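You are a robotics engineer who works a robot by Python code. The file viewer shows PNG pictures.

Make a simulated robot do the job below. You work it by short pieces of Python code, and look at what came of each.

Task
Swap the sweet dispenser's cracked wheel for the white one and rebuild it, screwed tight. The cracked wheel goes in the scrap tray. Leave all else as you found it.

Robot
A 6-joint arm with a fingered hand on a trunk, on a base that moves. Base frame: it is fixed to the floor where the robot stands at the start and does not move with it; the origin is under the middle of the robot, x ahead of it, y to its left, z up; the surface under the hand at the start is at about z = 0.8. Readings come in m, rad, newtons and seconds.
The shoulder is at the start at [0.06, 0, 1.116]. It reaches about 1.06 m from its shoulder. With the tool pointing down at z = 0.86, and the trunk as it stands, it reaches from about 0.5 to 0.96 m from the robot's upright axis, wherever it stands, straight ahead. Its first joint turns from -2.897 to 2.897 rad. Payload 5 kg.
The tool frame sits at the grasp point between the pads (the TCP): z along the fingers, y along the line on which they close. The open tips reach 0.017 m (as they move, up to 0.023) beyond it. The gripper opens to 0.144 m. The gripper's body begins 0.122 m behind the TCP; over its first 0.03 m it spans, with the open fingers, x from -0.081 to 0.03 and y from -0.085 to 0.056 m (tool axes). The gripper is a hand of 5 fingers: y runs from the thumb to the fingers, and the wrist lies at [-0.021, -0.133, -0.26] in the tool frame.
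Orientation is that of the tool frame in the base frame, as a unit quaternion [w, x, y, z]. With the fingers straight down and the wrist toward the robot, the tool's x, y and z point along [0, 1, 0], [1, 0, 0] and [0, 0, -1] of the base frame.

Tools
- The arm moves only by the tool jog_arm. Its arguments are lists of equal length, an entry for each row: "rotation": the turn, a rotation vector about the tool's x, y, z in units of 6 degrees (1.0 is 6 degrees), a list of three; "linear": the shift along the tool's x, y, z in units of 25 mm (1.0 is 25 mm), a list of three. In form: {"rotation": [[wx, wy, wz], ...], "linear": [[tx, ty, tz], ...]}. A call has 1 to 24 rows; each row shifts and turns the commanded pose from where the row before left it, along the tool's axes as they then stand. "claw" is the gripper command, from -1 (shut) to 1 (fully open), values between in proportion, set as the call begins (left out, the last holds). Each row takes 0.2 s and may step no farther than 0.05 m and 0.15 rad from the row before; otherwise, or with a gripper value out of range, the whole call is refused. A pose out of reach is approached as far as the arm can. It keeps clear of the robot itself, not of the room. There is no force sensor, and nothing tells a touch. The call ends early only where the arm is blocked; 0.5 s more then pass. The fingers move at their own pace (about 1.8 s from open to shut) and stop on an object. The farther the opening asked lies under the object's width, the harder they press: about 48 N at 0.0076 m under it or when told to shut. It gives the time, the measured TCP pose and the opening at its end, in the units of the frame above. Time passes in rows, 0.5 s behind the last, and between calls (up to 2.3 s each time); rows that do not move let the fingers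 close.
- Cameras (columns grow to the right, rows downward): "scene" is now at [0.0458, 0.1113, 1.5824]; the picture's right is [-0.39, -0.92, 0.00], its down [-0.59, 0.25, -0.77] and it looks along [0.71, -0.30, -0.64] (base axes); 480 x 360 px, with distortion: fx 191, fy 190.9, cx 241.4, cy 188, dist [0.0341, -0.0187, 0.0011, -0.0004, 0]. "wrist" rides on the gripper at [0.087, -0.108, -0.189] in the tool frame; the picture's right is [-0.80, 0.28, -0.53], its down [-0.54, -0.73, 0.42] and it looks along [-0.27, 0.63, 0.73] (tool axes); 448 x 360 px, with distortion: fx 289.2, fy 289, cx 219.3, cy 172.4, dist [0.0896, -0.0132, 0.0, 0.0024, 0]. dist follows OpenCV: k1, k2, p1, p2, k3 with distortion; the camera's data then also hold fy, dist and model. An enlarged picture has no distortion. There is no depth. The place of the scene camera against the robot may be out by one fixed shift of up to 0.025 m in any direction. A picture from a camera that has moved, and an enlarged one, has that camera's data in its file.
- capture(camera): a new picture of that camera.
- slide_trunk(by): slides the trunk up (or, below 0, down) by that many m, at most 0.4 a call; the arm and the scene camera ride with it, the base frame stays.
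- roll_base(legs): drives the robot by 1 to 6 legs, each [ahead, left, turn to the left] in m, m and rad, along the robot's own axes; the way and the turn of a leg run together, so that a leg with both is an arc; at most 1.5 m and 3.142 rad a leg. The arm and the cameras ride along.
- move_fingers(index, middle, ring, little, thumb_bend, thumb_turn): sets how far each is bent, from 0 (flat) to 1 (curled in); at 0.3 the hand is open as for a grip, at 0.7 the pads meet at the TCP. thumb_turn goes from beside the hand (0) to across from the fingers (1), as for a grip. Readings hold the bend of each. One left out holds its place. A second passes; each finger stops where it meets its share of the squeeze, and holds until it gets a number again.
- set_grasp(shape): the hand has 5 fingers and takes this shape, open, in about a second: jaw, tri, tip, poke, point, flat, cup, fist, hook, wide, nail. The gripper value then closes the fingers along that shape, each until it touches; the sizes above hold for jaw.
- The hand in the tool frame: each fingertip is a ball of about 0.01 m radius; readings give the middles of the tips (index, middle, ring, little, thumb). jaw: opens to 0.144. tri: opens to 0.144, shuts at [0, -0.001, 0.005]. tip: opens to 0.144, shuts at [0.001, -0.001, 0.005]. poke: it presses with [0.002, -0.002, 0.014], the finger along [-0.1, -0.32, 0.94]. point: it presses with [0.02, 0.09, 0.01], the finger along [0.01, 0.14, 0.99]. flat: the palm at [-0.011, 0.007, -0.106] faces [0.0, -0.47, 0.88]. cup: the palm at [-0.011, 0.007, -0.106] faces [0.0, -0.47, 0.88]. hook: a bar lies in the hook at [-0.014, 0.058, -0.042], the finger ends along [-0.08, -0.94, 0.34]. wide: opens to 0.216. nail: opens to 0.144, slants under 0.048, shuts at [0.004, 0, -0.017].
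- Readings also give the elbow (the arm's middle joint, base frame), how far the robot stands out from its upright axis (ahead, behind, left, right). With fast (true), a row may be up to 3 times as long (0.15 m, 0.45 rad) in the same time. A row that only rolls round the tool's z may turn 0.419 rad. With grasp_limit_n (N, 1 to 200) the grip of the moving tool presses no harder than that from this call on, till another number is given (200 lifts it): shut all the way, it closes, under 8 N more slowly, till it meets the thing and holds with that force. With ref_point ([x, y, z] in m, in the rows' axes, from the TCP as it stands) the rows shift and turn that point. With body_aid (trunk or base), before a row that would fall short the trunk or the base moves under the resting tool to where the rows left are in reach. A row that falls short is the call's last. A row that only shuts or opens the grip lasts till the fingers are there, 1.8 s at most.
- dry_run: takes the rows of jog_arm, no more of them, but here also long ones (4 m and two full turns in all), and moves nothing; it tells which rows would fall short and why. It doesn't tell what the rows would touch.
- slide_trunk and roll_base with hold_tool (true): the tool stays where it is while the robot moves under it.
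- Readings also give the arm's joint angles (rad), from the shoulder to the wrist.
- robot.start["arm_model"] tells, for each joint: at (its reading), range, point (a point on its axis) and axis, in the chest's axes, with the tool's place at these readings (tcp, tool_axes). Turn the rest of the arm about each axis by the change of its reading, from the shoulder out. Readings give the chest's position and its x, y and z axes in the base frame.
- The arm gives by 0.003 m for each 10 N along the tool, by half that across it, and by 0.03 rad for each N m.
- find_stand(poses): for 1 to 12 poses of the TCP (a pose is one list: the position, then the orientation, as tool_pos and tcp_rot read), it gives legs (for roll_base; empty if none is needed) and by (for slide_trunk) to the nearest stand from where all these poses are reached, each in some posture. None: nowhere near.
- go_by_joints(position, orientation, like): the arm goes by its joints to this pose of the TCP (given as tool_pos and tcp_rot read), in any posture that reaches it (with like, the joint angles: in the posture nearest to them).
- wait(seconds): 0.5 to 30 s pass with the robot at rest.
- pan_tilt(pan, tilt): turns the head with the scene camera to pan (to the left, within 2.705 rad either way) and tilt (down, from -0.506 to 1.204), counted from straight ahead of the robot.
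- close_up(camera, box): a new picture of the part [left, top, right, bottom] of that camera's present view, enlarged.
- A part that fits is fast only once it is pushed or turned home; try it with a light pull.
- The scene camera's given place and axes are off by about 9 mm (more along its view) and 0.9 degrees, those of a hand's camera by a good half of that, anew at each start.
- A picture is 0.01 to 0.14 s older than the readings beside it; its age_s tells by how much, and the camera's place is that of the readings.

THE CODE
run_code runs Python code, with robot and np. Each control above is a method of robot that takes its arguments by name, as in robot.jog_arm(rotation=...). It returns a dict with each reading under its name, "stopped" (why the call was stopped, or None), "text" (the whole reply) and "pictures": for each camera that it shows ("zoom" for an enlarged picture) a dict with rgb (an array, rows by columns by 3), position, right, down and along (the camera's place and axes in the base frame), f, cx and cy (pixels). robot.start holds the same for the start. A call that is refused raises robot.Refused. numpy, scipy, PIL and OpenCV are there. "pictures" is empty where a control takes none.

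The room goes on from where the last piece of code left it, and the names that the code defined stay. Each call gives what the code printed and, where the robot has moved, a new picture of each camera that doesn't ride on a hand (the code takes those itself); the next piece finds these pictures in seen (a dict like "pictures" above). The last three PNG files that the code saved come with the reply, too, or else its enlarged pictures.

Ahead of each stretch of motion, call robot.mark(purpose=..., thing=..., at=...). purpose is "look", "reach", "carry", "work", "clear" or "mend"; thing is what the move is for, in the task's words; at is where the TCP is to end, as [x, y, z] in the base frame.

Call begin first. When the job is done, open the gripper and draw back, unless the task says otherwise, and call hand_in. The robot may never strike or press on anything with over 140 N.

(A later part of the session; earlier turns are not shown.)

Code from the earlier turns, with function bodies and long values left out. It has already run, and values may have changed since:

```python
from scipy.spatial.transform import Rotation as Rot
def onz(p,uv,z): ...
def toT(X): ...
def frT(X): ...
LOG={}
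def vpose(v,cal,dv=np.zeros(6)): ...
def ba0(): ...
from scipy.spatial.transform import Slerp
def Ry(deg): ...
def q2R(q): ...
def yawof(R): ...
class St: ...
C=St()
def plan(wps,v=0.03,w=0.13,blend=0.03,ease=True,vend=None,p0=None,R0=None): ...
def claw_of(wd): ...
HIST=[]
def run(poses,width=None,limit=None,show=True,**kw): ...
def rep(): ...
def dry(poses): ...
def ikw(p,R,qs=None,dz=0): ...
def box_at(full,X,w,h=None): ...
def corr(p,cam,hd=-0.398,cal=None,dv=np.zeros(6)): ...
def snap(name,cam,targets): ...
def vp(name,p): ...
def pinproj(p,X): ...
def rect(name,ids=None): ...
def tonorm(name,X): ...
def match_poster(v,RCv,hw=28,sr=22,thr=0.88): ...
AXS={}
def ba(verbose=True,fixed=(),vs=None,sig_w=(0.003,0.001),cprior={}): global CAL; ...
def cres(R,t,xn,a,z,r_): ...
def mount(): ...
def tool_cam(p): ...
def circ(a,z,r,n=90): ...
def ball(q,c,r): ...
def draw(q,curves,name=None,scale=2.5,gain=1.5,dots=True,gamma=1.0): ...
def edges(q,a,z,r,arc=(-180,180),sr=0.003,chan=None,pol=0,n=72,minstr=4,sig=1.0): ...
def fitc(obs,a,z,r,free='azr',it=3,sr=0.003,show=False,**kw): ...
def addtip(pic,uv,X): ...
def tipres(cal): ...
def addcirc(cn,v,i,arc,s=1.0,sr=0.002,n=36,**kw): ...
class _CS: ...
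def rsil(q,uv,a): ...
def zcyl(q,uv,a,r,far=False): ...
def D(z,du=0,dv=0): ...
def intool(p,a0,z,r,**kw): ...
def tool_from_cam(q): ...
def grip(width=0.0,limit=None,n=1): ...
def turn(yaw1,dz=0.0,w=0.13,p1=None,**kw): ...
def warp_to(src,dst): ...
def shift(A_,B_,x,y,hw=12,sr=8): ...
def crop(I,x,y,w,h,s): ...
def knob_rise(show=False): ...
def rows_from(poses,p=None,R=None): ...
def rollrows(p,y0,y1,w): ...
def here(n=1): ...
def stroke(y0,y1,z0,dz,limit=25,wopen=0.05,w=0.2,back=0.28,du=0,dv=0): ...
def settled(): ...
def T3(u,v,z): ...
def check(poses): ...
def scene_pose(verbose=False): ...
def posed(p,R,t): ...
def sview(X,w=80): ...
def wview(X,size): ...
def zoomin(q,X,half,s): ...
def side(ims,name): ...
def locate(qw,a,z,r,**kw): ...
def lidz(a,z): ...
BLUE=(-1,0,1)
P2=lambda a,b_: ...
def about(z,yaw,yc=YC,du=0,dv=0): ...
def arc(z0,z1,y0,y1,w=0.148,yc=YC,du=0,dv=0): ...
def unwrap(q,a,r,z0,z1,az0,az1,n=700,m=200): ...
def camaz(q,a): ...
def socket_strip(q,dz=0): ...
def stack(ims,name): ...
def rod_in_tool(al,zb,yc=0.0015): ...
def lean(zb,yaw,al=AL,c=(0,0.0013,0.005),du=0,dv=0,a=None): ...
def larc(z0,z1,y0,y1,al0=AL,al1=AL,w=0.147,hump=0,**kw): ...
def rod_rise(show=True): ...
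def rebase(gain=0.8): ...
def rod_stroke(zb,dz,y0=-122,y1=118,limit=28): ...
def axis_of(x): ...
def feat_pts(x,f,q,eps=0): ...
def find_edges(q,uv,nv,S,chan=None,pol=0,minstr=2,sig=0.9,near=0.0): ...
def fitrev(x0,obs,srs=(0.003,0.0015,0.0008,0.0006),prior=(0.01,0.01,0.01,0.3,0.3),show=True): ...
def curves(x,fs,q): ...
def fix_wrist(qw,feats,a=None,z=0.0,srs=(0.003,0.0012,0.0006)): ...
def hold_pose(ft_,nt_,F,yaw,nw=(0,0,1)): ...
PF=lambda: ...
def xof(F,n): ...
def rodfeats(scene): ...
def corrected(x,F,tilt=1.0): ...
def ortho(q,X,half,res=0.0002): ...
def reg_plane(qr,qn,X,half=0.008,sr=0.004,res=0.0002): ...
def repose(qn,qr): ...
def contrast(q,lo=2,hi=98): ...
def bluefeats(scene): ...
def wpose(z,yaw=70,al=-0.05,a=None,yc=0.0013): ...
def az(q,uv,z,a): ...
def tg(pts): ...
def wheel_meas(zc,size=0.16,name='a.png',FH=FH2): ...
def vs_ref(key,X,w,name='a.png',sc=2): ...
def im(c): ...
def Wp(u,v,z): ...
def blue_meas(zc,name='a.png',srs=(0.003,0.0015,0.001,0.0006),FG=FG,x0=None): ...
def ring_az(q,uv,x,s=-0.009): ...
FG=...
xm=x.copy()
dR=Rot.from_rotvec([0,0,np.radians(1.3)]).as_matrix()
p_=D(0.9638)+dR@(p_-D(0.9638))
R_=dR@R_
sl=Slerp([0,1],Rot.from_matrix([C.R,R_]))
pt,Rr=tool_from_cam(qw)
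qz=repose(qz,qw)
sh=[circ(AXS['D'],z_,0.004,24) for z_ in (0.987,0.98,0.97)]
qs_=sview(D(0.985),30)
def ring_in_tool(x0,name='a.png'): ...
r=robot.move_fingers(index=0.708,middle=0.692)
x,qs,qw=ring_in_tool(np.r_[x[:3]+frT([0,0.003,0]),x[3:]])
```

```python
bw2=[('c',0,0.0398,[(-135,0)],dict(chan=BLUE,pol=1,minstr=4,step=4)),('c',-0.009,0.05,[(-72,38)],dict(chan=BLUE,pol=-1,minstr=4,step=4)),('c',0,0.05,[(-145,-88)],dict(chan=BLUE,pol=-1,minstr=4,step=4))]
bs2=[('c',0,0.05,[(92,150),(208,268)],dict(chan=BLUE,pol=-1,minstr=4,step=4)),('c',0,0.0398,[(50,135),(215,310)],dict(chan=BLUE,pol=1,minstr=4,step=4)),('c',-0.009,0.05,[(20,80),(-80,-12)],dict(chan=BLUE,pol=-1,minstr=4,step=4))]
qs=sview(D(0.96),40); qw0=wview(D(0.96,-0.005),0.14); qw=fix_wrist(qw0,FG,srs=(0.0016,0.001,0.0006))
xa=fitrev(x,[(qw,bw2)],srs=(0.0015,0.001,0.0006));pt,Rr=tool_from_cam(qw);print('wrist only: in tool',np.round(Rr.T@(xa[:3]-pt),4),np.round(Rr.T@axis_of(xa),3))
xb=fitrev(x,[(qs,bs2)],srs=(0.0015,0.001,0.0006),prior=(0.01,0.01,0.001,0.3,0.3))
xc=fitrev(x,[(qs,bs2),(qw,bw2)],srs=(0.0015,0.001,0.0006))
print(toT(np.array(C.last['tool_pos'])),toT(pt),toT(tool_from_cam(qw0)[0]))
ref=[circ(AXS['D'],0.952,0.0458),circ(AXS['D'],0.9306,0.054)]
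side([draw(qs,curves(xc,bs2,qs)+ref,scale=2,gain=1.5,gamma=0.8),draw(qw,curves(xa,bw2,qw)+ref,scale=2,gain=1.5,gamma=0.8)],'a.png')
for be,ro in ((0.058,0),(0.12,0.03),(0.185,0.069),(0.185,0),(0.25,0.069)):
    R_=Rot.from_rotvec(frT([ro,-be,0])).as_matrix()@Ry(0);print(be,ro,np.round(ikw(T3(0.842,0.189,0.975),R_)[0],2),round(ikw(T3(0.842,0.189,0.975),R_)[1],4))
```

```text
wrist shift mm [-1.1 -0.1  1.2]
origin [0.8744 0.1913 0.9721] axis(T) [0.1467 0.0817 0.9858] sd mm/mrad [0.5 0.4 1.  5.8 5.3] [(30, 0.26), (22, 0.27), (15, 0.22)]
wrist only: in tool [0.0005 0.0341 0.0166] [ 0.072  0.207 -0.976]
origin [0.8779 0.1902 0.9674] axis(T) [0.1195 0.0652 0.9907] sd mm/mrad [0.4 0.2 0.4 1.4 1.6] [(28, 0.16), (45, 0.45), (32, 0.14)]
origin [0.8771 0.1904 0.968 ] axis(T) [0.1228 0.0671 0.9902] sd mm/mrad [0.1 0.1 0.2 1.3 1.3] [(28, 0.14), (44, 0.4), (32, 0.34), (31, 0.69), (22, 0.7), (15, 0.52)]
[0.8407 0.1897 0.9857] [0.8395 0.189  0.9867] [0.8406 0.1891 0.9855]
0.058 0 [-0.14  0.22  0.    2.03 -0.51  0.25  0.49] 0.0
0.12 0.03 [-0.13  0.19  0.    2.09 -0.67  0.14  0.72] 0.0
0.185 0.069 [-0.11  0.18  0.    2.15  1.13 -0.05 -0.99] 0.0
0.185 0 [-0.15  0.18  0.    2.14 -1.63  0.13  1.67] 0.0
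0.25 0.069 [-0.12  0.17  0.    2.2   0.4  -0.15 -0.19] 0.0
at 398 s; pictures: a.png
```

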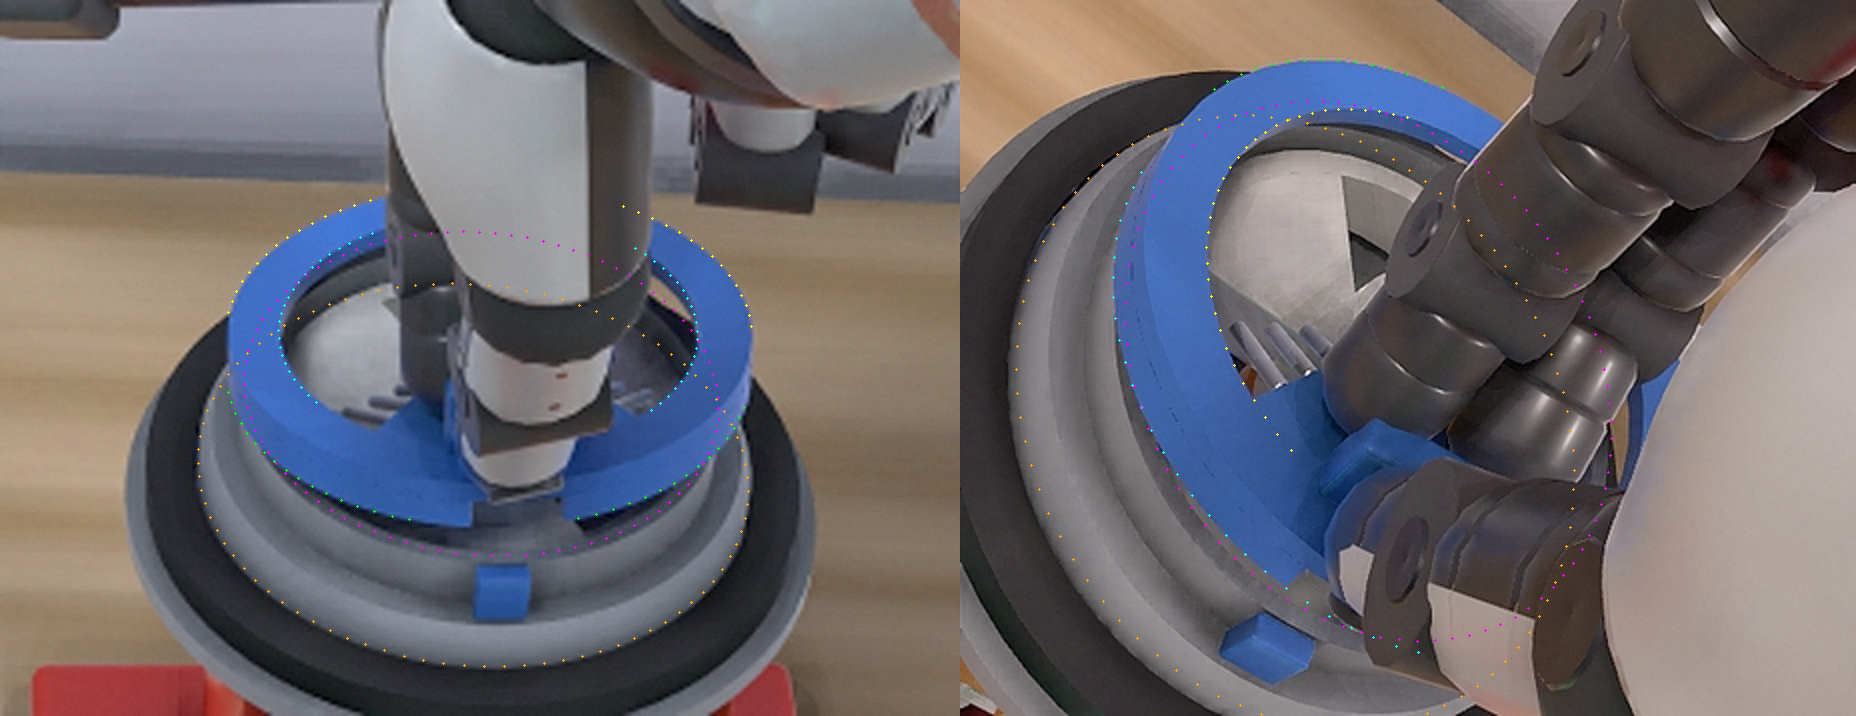

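```python
p1=C.p+frT([-0.011,-0.003,0])
robot.mark(purpose='mend',thing='blue ring',at=list(map(float,p1-[0,0,0.009])))
run([(C.p+frT([-0.005,-0.0015,0.0005]),C.R.copy()),(p1-[0,0,0.002],C.R.copy()),(p1-[0,0,0.0065],C.R.copy()),(p1-[0,0,0.0085],C.R.copy())])
print(C.last['fingertips'])
qs=sview(D(0.955,-0.005),42); qw=fix_wrist(wview(D(0.955,-0.008),0.15),FG[1:],srs=(0.0016,0.001,0.0006))
xc=fitrev(np.r_[D(0.961,-0.0075,-0.002),0,0],[(qs,bs2),(qw,bw2)],srs=(0.003,0.0015,0.001,0.0006));settled()
side([draw(qs,curves(xc,bs2,qs)+ref,scale=2,gain=1.5,gamma=0.8),draw(qw,curves(xc,bw2,qw)+ref,scale=2,gain=1.5,gamma=0.8)],'a.png')
```

```text
t 399.0 cmdT [0.8322 0.1871 0.9772] yaw 3.1 err mm(T) [ 0.1 -1.2  1.7] rot mrad(T) [ 1.  -8.5 -0.1] w 0.0099 bend [0.65, 0.66, 1.0, 1.0, 0.71, 1.0] q [-0.122, 0.183, 0.0, 2.065, -0.3, 0.216, 0.241] chestz 1.1154
[[0.0086, 0.016, 0.0081], [-0.0108, 0.018, 0.0065], [-0.0348, -0.0067, -0.093], [-0.052, -0.0083, -0.1006], [-0.0003, -0.0069, 0.0031]]
wrist shift mm [ 1.3  1.5 -1.3]
origin [0.8779 0.1896 0.9589] axis(T) [-0.0492  0.039   0.998 ] sd mm/mrad [0.2 0.1 0.2 2.1 1.9] [(27, 0.72), (42, 0.54), (31, 0.34), (29, 0.97), (24, 0.45), (15, 0.4)]
settled err mm [ 0.4 -2.2  2. ] mrad [ 2.  -8.1 -1.1]
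at 399 s; pictures: scene, a.png
```

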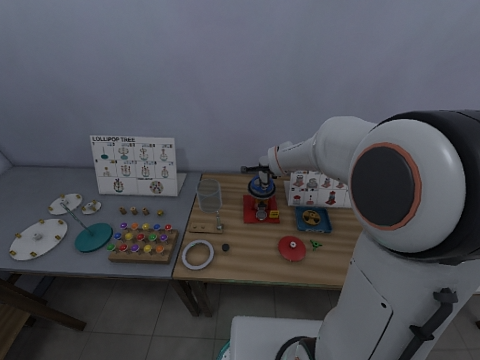

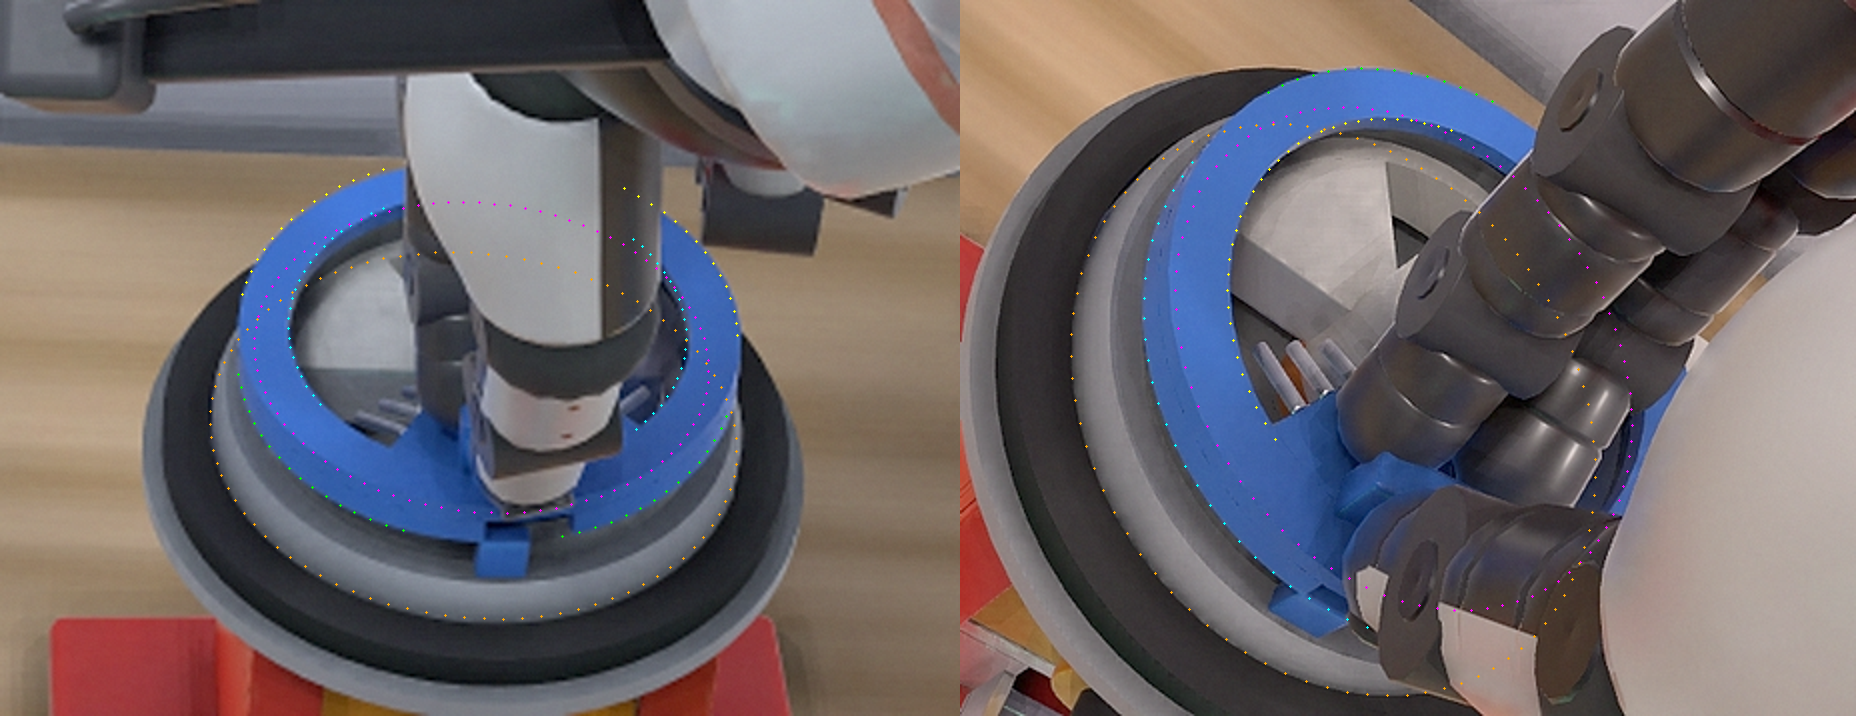

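```python
def turn_about(deg,dz=0,sh=(0,0),p=None,R=None):
    p=C.p if p is None else p;R=C.R if R is None else R
    dR=Rot.from_rotvec([0,0,np.radians(deg)]).as_matrix();c=D(p[2]);return (c+dR@(p-c)+frT([sh[0],sh[1],dz]),dR@R)
robot.mark(purpose='work',thing='blue ring',at=list(map(float,turn_about(-5.5,-0.002)[0])))
P=[turn_about(-1,0.0018,(0,-0.0007)),turn_about(-3.5,0.0018,(0,-0.001)),turn_about(-5.5,0.001,(0,-0.001)),turn_about(-5.5,-0.001,(0,-0.001))]
check(P);run(P)
print(C.last['fingertips'])
qs=sview(D(0.955,-0.005),42); qw=fix_wrist(wview(D(0.955,-0.008),0.15),FG[1:],srs=(0.0016,0.001,0.0006))
xc=fitrev(np.r_[D(0.958,-0.001,0),0,0],[(qs,bs2),(qw,bw2)],srs=(0.003,0.0015,0.001,0.0006));settled()
side([draw(qs,curves(xc,bs2,qs)+ref,scale=2,gain=1.5,gamma=0.8),draw(qw,curves(xc,bw2,qw)+ref,scale=2,gain=1.5,gamma=0.8)],'a.png')
```

```text
rows 4 ik err 0.0000 lo [-0.16  0.19  0.    2.06 -0.67  0.24  0.32] hi [-0.13  0.19  0.    2.06 -0.37  0.28  0.68]
t 400.3 cmdT [0.8321 0.1905 0.9762] yaw -2.4 err mm(T) [-0.1 -1.1 -0.8] rot mrad(T) [-2.   4.8  0.9] w 0.0098 bend [0.64, 0.65, 1.0, 1.0, 0.72, 1.0] q [-0.162, 0.19, 0.0, 2.058, -0.656, 0.279, 0.66] chestz 1.1154
[[0.0086, 0.016, 0.0081], [-0.0113, 0.0185, 0.0062], [-0.0348, -0.0067, -0.093], [-0.052, -0.0083, -0.1006], [-0.0013, -0.0062, 0.0024]]
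wrist shift mm [ 1.7  0.9 -1.4]
origin [0.8769 0.19   0.9569] axis(T) [-0.0392  0.0493  0.998 ] sd mm/mrad [0.1 0.1 0.2 2.2 1.6] [(25, 0.36), (45, 0.4), (32, 0.2), (33, 0.54), (24, 0.42), (15, 0.44)]
settled err mm [-0.6 -1.9 -0.5] mrad [-1.9  3.4  2. ]
at 400 s; pictures: scene, a.png
```

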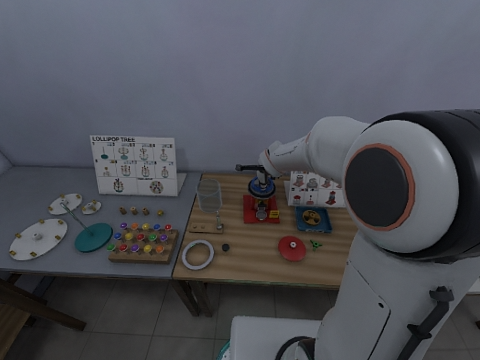

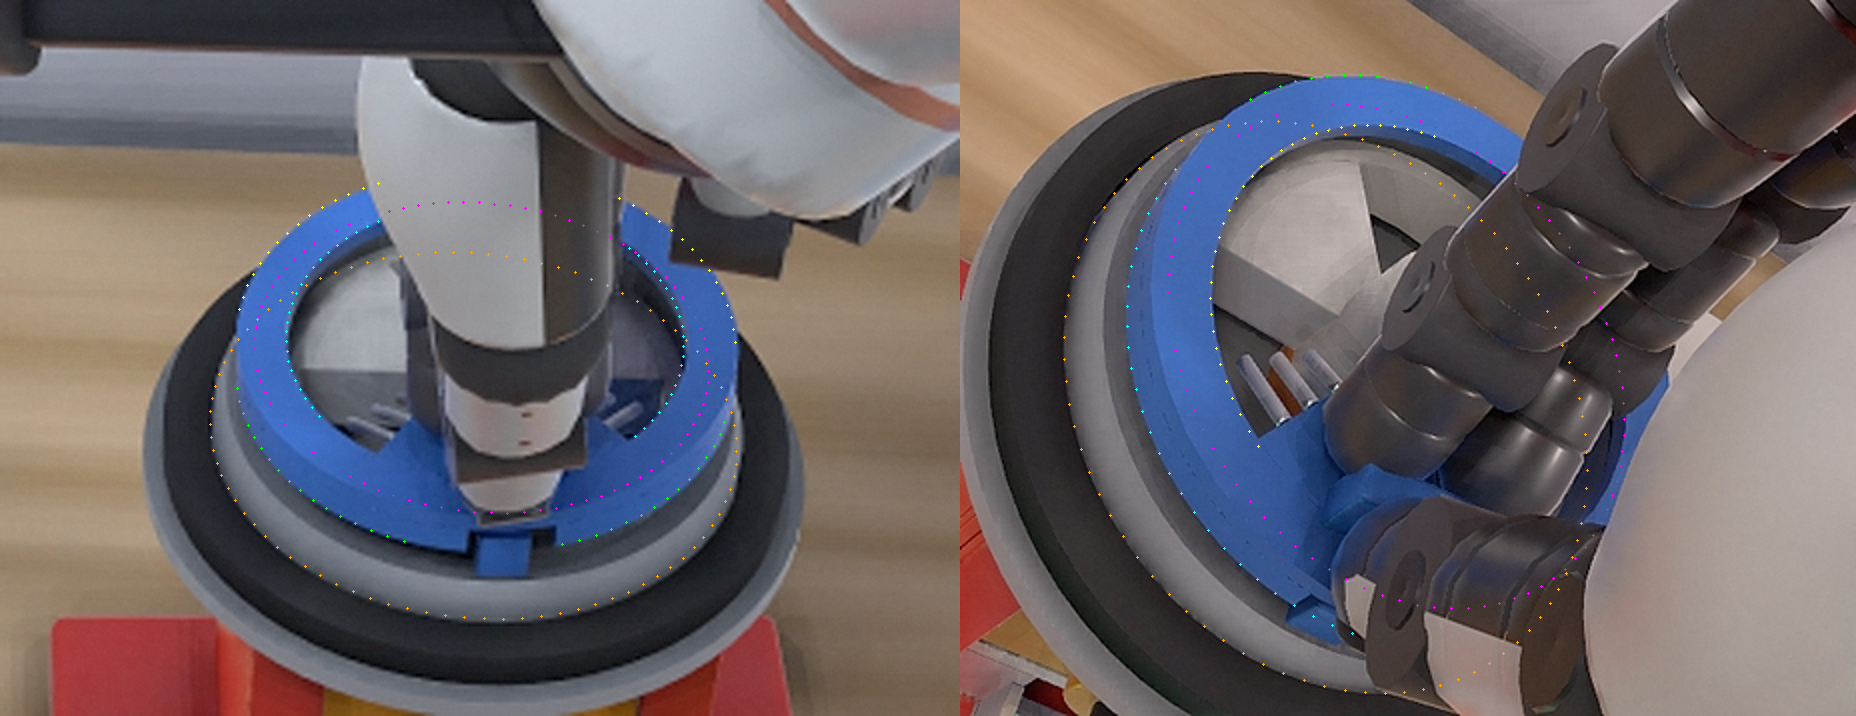

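```python
xb=fitrev(np.r_[xc[:3]+frT([-0.002,0,0.002]),xc[3:]],[(qs,bs2)],srs=(0.0015,0.001,0.0006),prior=(0.01,0.01,0.0001,0.3,0.3))
P=[turn_about(-0.8,0,(0.0013,-0.0004)),turn_about(-1.6,-0.0003,(0.0028,-0.0008))]
run(P)
print(C.last['fingertips'])
qs=sview(D(0.955,-0.005),42); qw=fix_wrist(wview(D(0.955,-0.008),0.15),FG[1:],srs=(0.0016,0.001,0.0006))
xc=fitrev(np.r_[D(0.957,-0.0005,0),0,0],[(qs,bs2),(qw,bw2)],srs=(0.003,0.0015,0.001,0.0006));settled()
side([draw(qs,curves(xc,bs2,qs)+ref,scale=2,gain=1.5,gamma=0.8),draw(qw,curves(xc,bw2,qw)+ref,scale=2,gain=1.5,gamma=0.8)],'a.png')
```

```text
origin [0.873  0.1902 0.9607] axis(T) [-0.0299  0.0508  0.9983] sd mm/mrad [0.4 0.2 0.4 2.1 2.2] [(26, 0.22), (46, 0.3), (32, 0.1)]
t 400.9 cmdT [0.8349 0.191  0.9759] yaw -4.0 err mm(T) [-1.1 -0.3 -0.6] rot mrad(T) [-0.6  2.  -1.7] w 0.0101 bend [0.64, 0.65, 1.0, 1.0, 0.72, 1.0] q [-0.171, 0.197, 0.0, 2.051, -0.738, 0.3, 0.763] chestz 1.1154
[[0.0086, 0.016, 0.0081], [-0.0113, 0.0185, 0.0062], [-0.0348, -0.0067, -0.093], [-0.052, -0.0083, -0.1006], [-0.0013, -0.0062, 0.0024]]
wrist shift mm [ 0.  -0.3 -0.5]
origin [0.8744 0.19   0.9586] axis(T) [0.0094 0.0408 0.9991] sd mm/mrad [0.2 0.1 0.2 1.8 1.4] [(25, 0.2), (46, 0.31), (32, 0.12), (16, 0.89), (11, 0.94), (14, 0.72)]
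settled err mm [-1.8 -0.4 -0.8] mrad [ 1.3  1.2 -2. ]
at 401 s; pictures: scene, a.png
```

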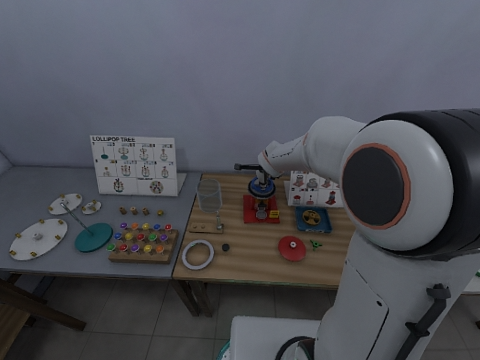

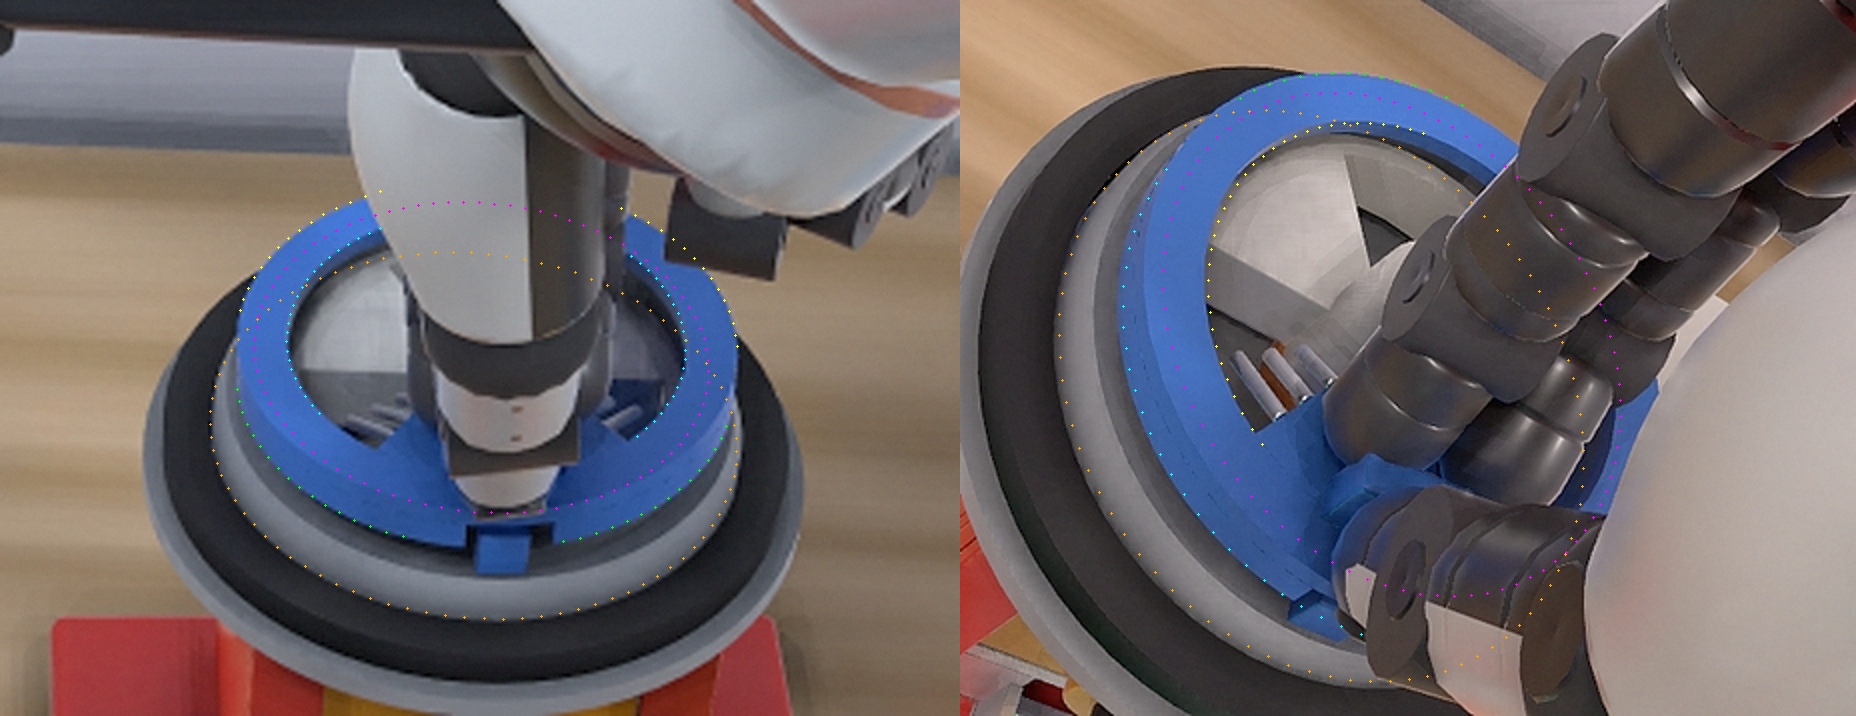

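```python
robot.mark(purpose='clear',thing='blue ring',at=list(map(float,C.p+frT([-0.004,0,0.05]))))
run([(C.p+frT([-0.0007,0,0]),C.R.copy())]*2,width=0.014)
print(C.last['fingertips'])
qs=sview(D(0.955,-0.005),42)
qb=LOG['a_blue']
xb=fitrev(np.r_[D(0.9561),0,0],[(qs,bs2)],srs=(0.002,0.0015,0.001,0.0006),prior=(0.01,0.01,0.0001,0.3,0.3))
xr=fitrev(np.r_[D(0.9561),0,0],[(qb,bs2)],srs=(0.002,0.0015,0.001,0.0006),prior=(0.01,0.01,0.0001,0.3,0.3))
rc=[circ(AXS['D'],0.9561,0.05),circ(AXS['D'],0.9561,0.0398)]
side([draw(qs,rc,scale=2,gain=1.5,gamma=0.8),draw(zoomin(qb,D(0.955),120,1),rc,scale=3,gain=1.5,gamma=0.8)],'a.png')
```

```text
t 402.3 cmdT [0.8342 0.191  0.9759] yaw -4.0 err mm(T) [-0.8 -0.6 -0.6] rot mrad(T) [-2.2  3.1 -3.4] w 0.0136 bend [0.62, 0.62, 1.0, 1.0, 0.66, 1.0] q [-0.173, 0.197, 0.0, 2.051, -0.738, 0.302, 0.761] chestz 1.1154
[[0.0082, 0.0211, 0.0081], [-0.0112, 0.0244, 0.0059], [-0.0364, -0.0059, -0.0937], [-0.052, -0.0083, -0.1006], [-0.0008, -0.0118, 0.0027]]
origin [0.8745 0.1901 0.9561] axis(T) [-0.012   0.0009  0.9999] sd mm/mrad [0.1 0.1 0.1 1.7 1.6] [(27, 0.17), (45, 0.33), (32, 0.14)]
origin [0.8766 0.1913 0.9561] axis(T) [-0.0063  0.0009  1.    ] sd mm/mrad [0.1 0.1 0.1 2.4 2.3] [(30, 0.05), (46, 0.14), (30, 0.09)]
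at 402 s; pictures: scene, a.png
```

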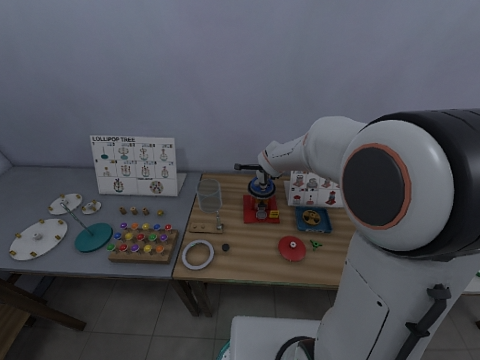

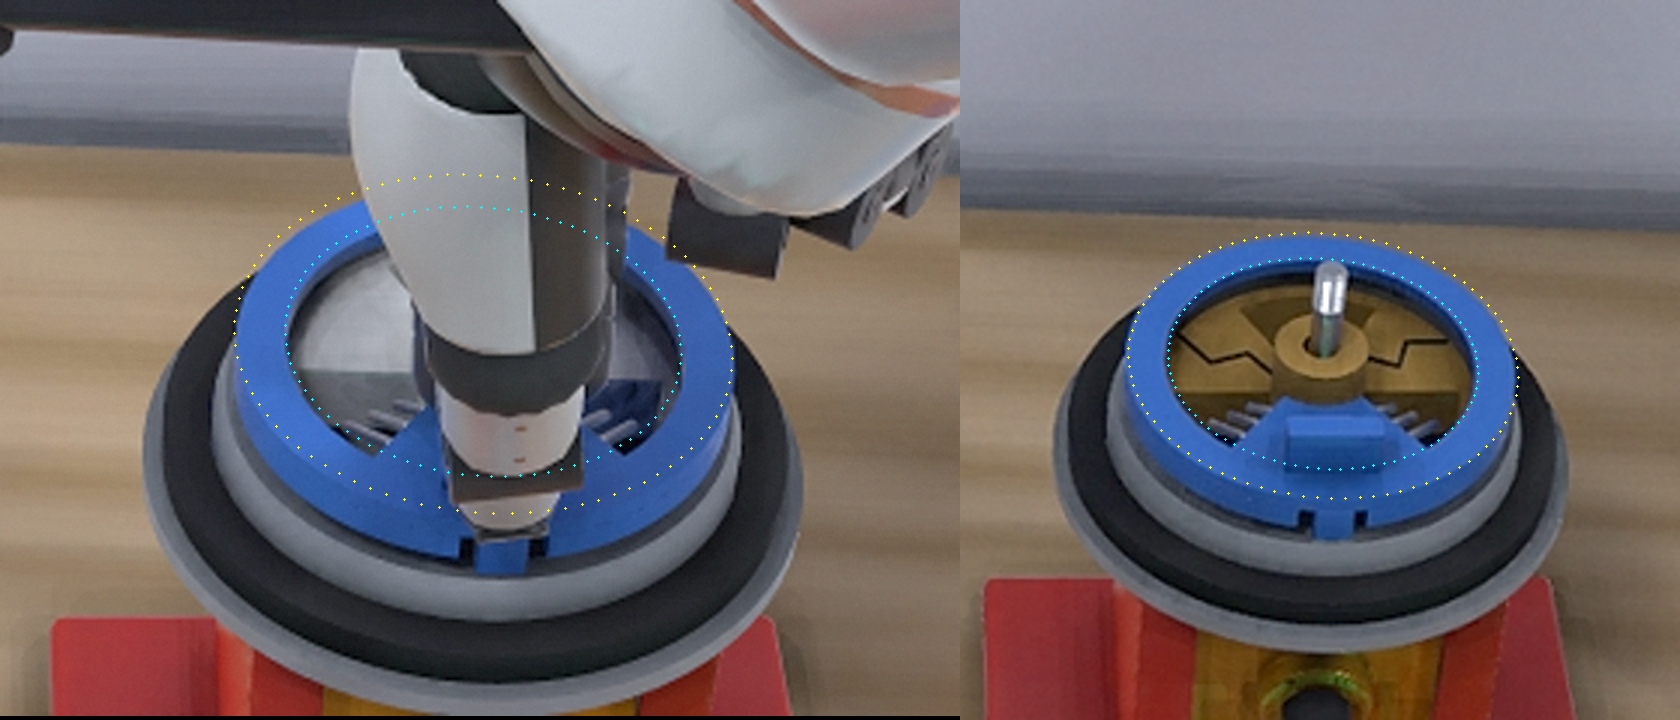

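```python
run([(C.p+frT([-0.0015,0,0.004]),C.R.copy()),(C.p+frT([-0.003,0,0.016]),C.R.copy()),(C.p+frT([-0.006,-0.004,0.036]),C.R.copy())],show=False)
AG=T3(0.658,-0.045,0.845)
robot.mark(purpose='reach',thing='agitator',at=list(map(float,T3(0.658,-0.045,0.817))))
P=plan([(T3(0.79,0.12,1.02),Ry(8)),(AG+[0,0,0.05],Ry(34)),(AG,Ry(34))],v=0.032,blend=0.03)
check(P);qq=C.last['joint angles'];QQ=[]
for p_,R_ in P: qq,e=ikw(p_,R_,qq);QQ.append(qq)
print(np.round(np.array(QQ)[:,4:].T,2))
run(P,width=0.032);scene_pose();print(C.last['fingertips'],C.last['shape'])
qd=sview(D(0.955),45);LOG['b_blue']=qd
xb=fitrev(np.r_[D(0.9561),0,0],[(qd,bs2)],srs=(0.002,0.0015,0.001,0.0006),prior=(0.01,0.01,0.0001,0.3,0.3))
side([draw(zoomin(qd,D(0.955),170,1),rc,scale=2.2,gain=1.5,gamma=0.8),draw(zoomin(qb,D(0.955),120,1),rc,scale=3,gain=1.5,gamma=0.8)],'b.png')
Aa=T3(0.658,-0.045,0)[:2]
qs=sview(np.r_[Aa,0.815],36); qw=wview(np.r_[Aa,0.812],0.11)
side([draw(qs,[circ(Aa,0.816,0.011,30)],scale=2,gain=1.3,gamma=0.9),draw(qw,[circ(Aa,0.816,0.011,30)],scale=2,gain=1.3,gamma=0.9)],'a.png')
```

```text
rows 13 ik err 0.0000 lo [-0.12  0.03  0.    2.06 -0.42  0.36 -2.44] hi [0.64 0.34 0.   2.27 0.97 0.82 0.34]
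[[-0.42 -0.05  0.22  0.43  0.61  0.74  0.81  0.85  0.85  0.83  0.85  0.93  0.97]
 [ 0.36  0.38  0.43  0.45  0.48  0.53  0.6   0.67  0.74  0.8   0.82  0.79  0.77]
 [ 0.34 -0.16 -0.57 -0.89 -1.19 -1.46 -1.68 -1.88 -2.05 -2.19 -2.31 -2.4  -2.44]]
t 407.2 cmdT [ 0.658 -0.045  0.845] yaw 34.0 err mm(T) [-0.5 -0.5 -1.6] rot mrad(T) [-0.8  4.4  0.2] w 0.0321 bend [0.61, 0.61, 0.95, 0.96, 0.61, 1.0] q [0.641, 0.339, 0.0, 2.262, 0.965, 0.77, -2.428] chestz 1.1154
[[0.0124, 0.0262, 0.0055], [-0.0118, 0.0255, 0.0053], [-0.0344, -0.0105, -0.0794], [-0.0514, -0.0108, -0.0879], [-0.0001, -0.027, 0.004]] tri
origin [0.8747 0.1904 0.9561] axis(T) [-0.0093  0.0019  1.    ] sd mm/mrad [0.1 0.1 0.1 1.6 1.5] [(30, 0.15), (46, 0.28), (32, 0.13)]
at 407 s; pictures: scene, b.png, a.png
```

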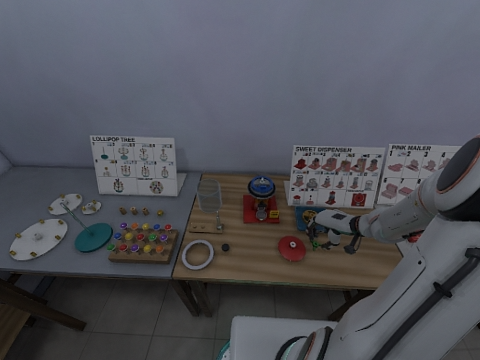

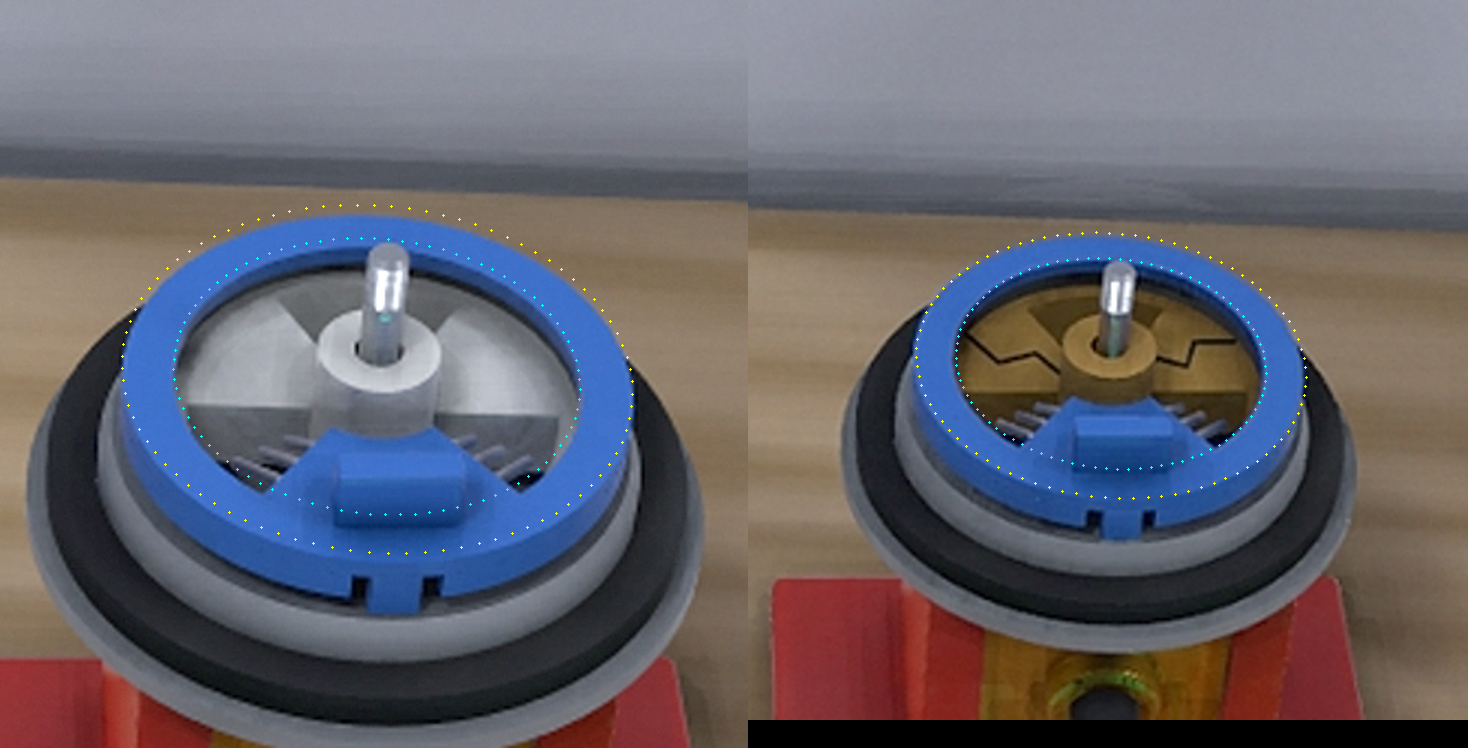

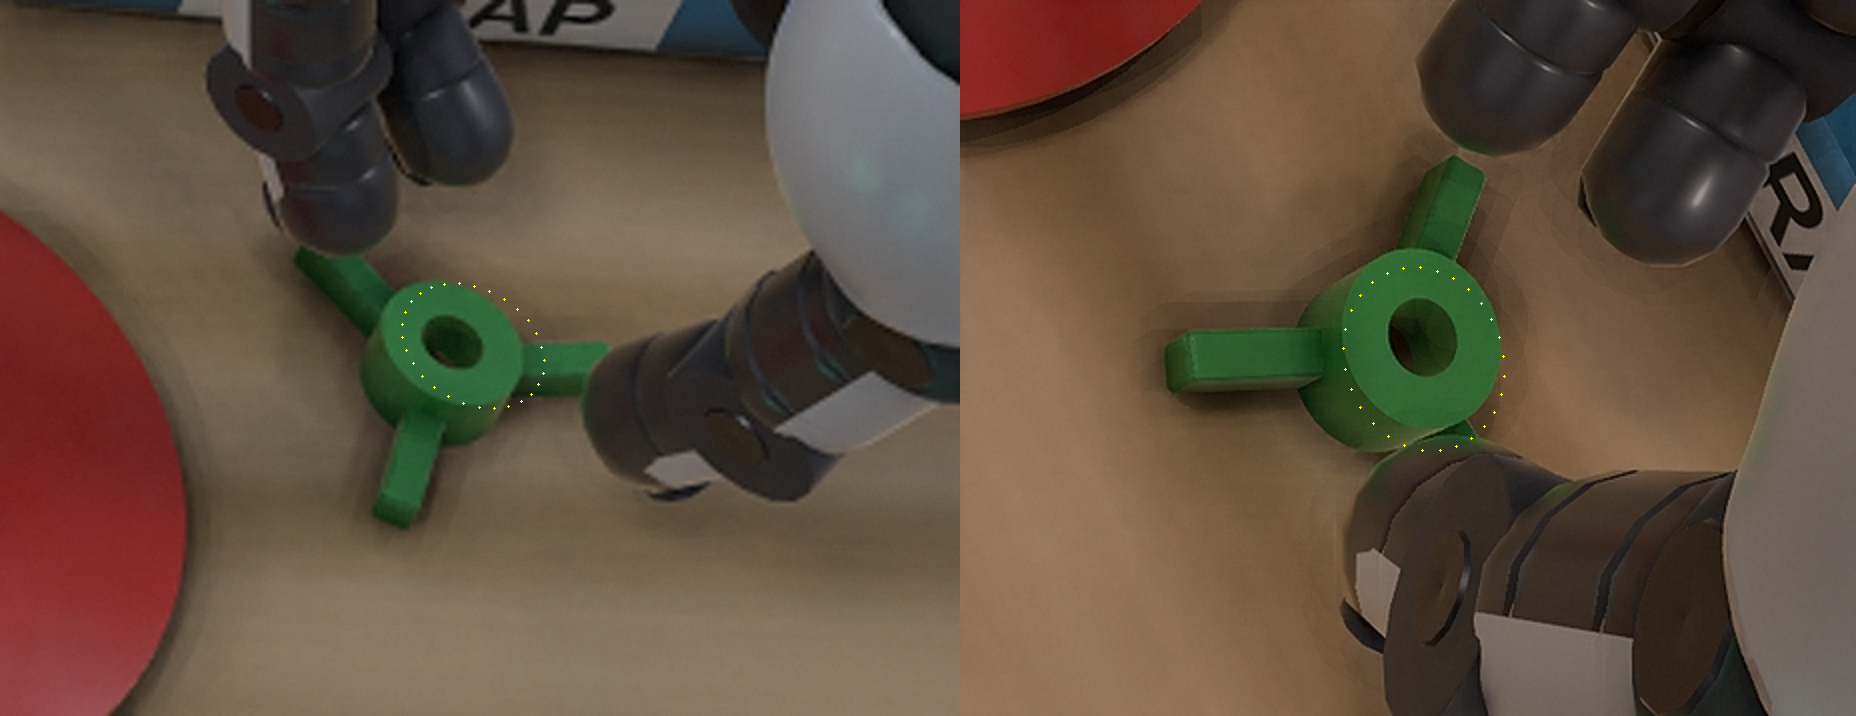

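```python
GREEN=(-0.7,1,-0.3)
af=[('c',0,0.011,[(-180,180)],dict(minstr=1.2,step=10)),('c',0,0.0046,[(-180,180)],dict(minstr=1.2,step=15))]
a0=onz(qs,(452/2,343/2),0.816)
xa=fitrev(np.r_[a0,0,0],[(qs,af)],srs=(0.001,0.0006),prior=(0.01,0.01,0.0001,0.0001,0.0001))
a1=onz(qw,((1423-960)/2,338/2),0.816)
xw=fitrev(np.r_[a1,0,0],[(qw,af)],srs=(0.001,0.0006),prior=(0.01,0.01,0.001,0.0001,0.0001))
print([az(qw,((u-960)/2,v/2),0.809,xw[:2]) for u,v in((1192,359),(1470,165))],[az(qs,(u/2,v/2),0.809,xa[:2]) for u,v in((398,503),(305,250))])
pt,Rr=settled();dT=Rr.T@(xw[:3]-pt);print(dT)
side([draw(qs,curves(xa,af,qs),scale=2,gain=1.3,gamma=0.9),draw(qw,curves(xw,af,qw),scale=2,gain=1.3,gamma=0.9)],'a.png')
```

```text
origin [ 0.6585 -0.0417  0.816 ] axis(T) [ 0. -0.  1.] sd mm/mrad [0.  0.1 0.1 0.1 0.1] [(35, 0.13), (24, 0.3)]
origin [ 0.6598 -0.0427  0.8147] axis(T) [ 0. -0.  1.] sd mm/mrad [0.2 0.1 0.4 0.1 0.1] [(36, 0.15), (24, 0.55)]
[(155.6, 0.0276), (34.1, 0.0273)] [(154.0, 0.0276), (41.6, 0.0263)]
settled err mm [-0.9 -0.3 -1. ] mrad [-1.   6.8  1. ]
[0.0006 0.0039 0.0293]
at 407 s; pictures: a.png
```

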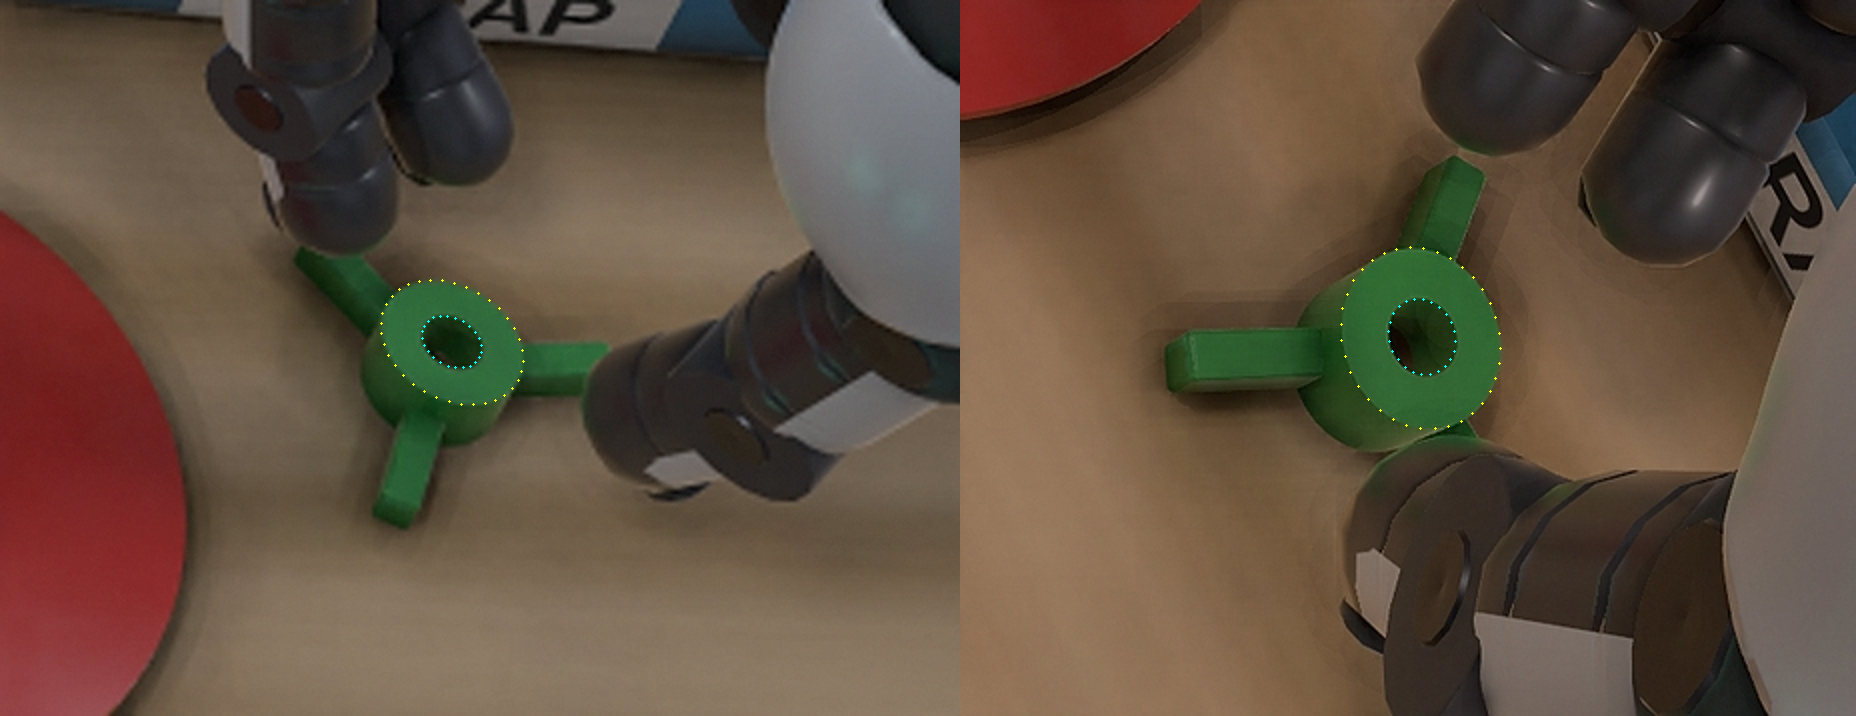

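```python
pg=C.p+C.R@np.array([0.0012,0.0022,0])-[0,0,0.0272]
run([(C.p+(pg-C.p)*np.array([s1,s1,s2]),Ry(34+0.8*s1)) for s1,s2 in ((0.6,0.25),(1,0.6),(1,0.88),(1,1))])
qw=wview(np.r_[Aa,0.812],0.11)
afw=[('c',0,0.0046,[(-180,180)],dict(minstr=1.2,step=15)),('c',0,0.011,[(-90,10)],dict(minstr=1.2,step=10))]
xw=fitrev(np.r_[xa[:3],0,0],[(qw,af)],srs=(0.002,0.001,0.0006),prior=(0.01,0.01,0.001,0.0001,0.0001))
pt,Rr=settled();h_=Rr.T@(xw[:3]-pt);print(h_)
I0=draw(qw,curves(xw,af,qw),scale=2,gain=1.3,gamma=0.9)
if np.hypot(h_[0],h_[1]-0.0013)<0.002: grip(0.010,12)
qw=wview(np.r_[Aa,0.812],0.11);print(C.last['fingertips'])
side([I0,draw(qw,[],scale=2,gain=1.3,gamma=0.9)],'a.png')
```

```text
t 408.4 cmdT [ 0.6592 -0.0428  0.8178] yaw 34.8 err mm(T) [-0.5 -0.   0. ] rot mrad(T) [-0.3  6.3  0.6] w 0.0321 bend [0.61, 0.61, 0.95, 0.96, 0.61, 1.0] q [0.635, 0.41, 0.0, 2.251, 1.037, 0.749, -2.515] chestz 1.1155
origin [ 0.6597 -0.0416  0.8148] axis(T) [ 0. -0.  1.] sd mm/mrad [0.2 0.1 0.4 0.1 0.1] [(36, 0.12), (24, 0.51)]
settled err mm [-0.7 -0.2 -0.4] mrad [-0.5  5.9  1.8]
[0.0004 0.0018 0.0026]
t 410.1 cmdT [ 0.6592 -0.0428  0.8178] yaw 34.8 err mm(T) [-0.5 -0.   0.2] rot mrad(T) [-0.3  6.3  0.6] w 0.0151 bend [0.67, 0.68, 0.98, 1.0, 0.66, 1.0] q [0.635, 0.41, 0.0, 2.251, 1.038, 0.749, -2.517] chestz 1.1155
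[[0.013, 0.0162, 0.0055], [-0.0128, 0.0152, 0.0037], [-0.0355, -0.0099, -0.0852], [-0.0506, -0.0104, -0.0947], [0.0001, -0.0156, 0.0039]]
at 410 s; pictures: scene, a.png
```

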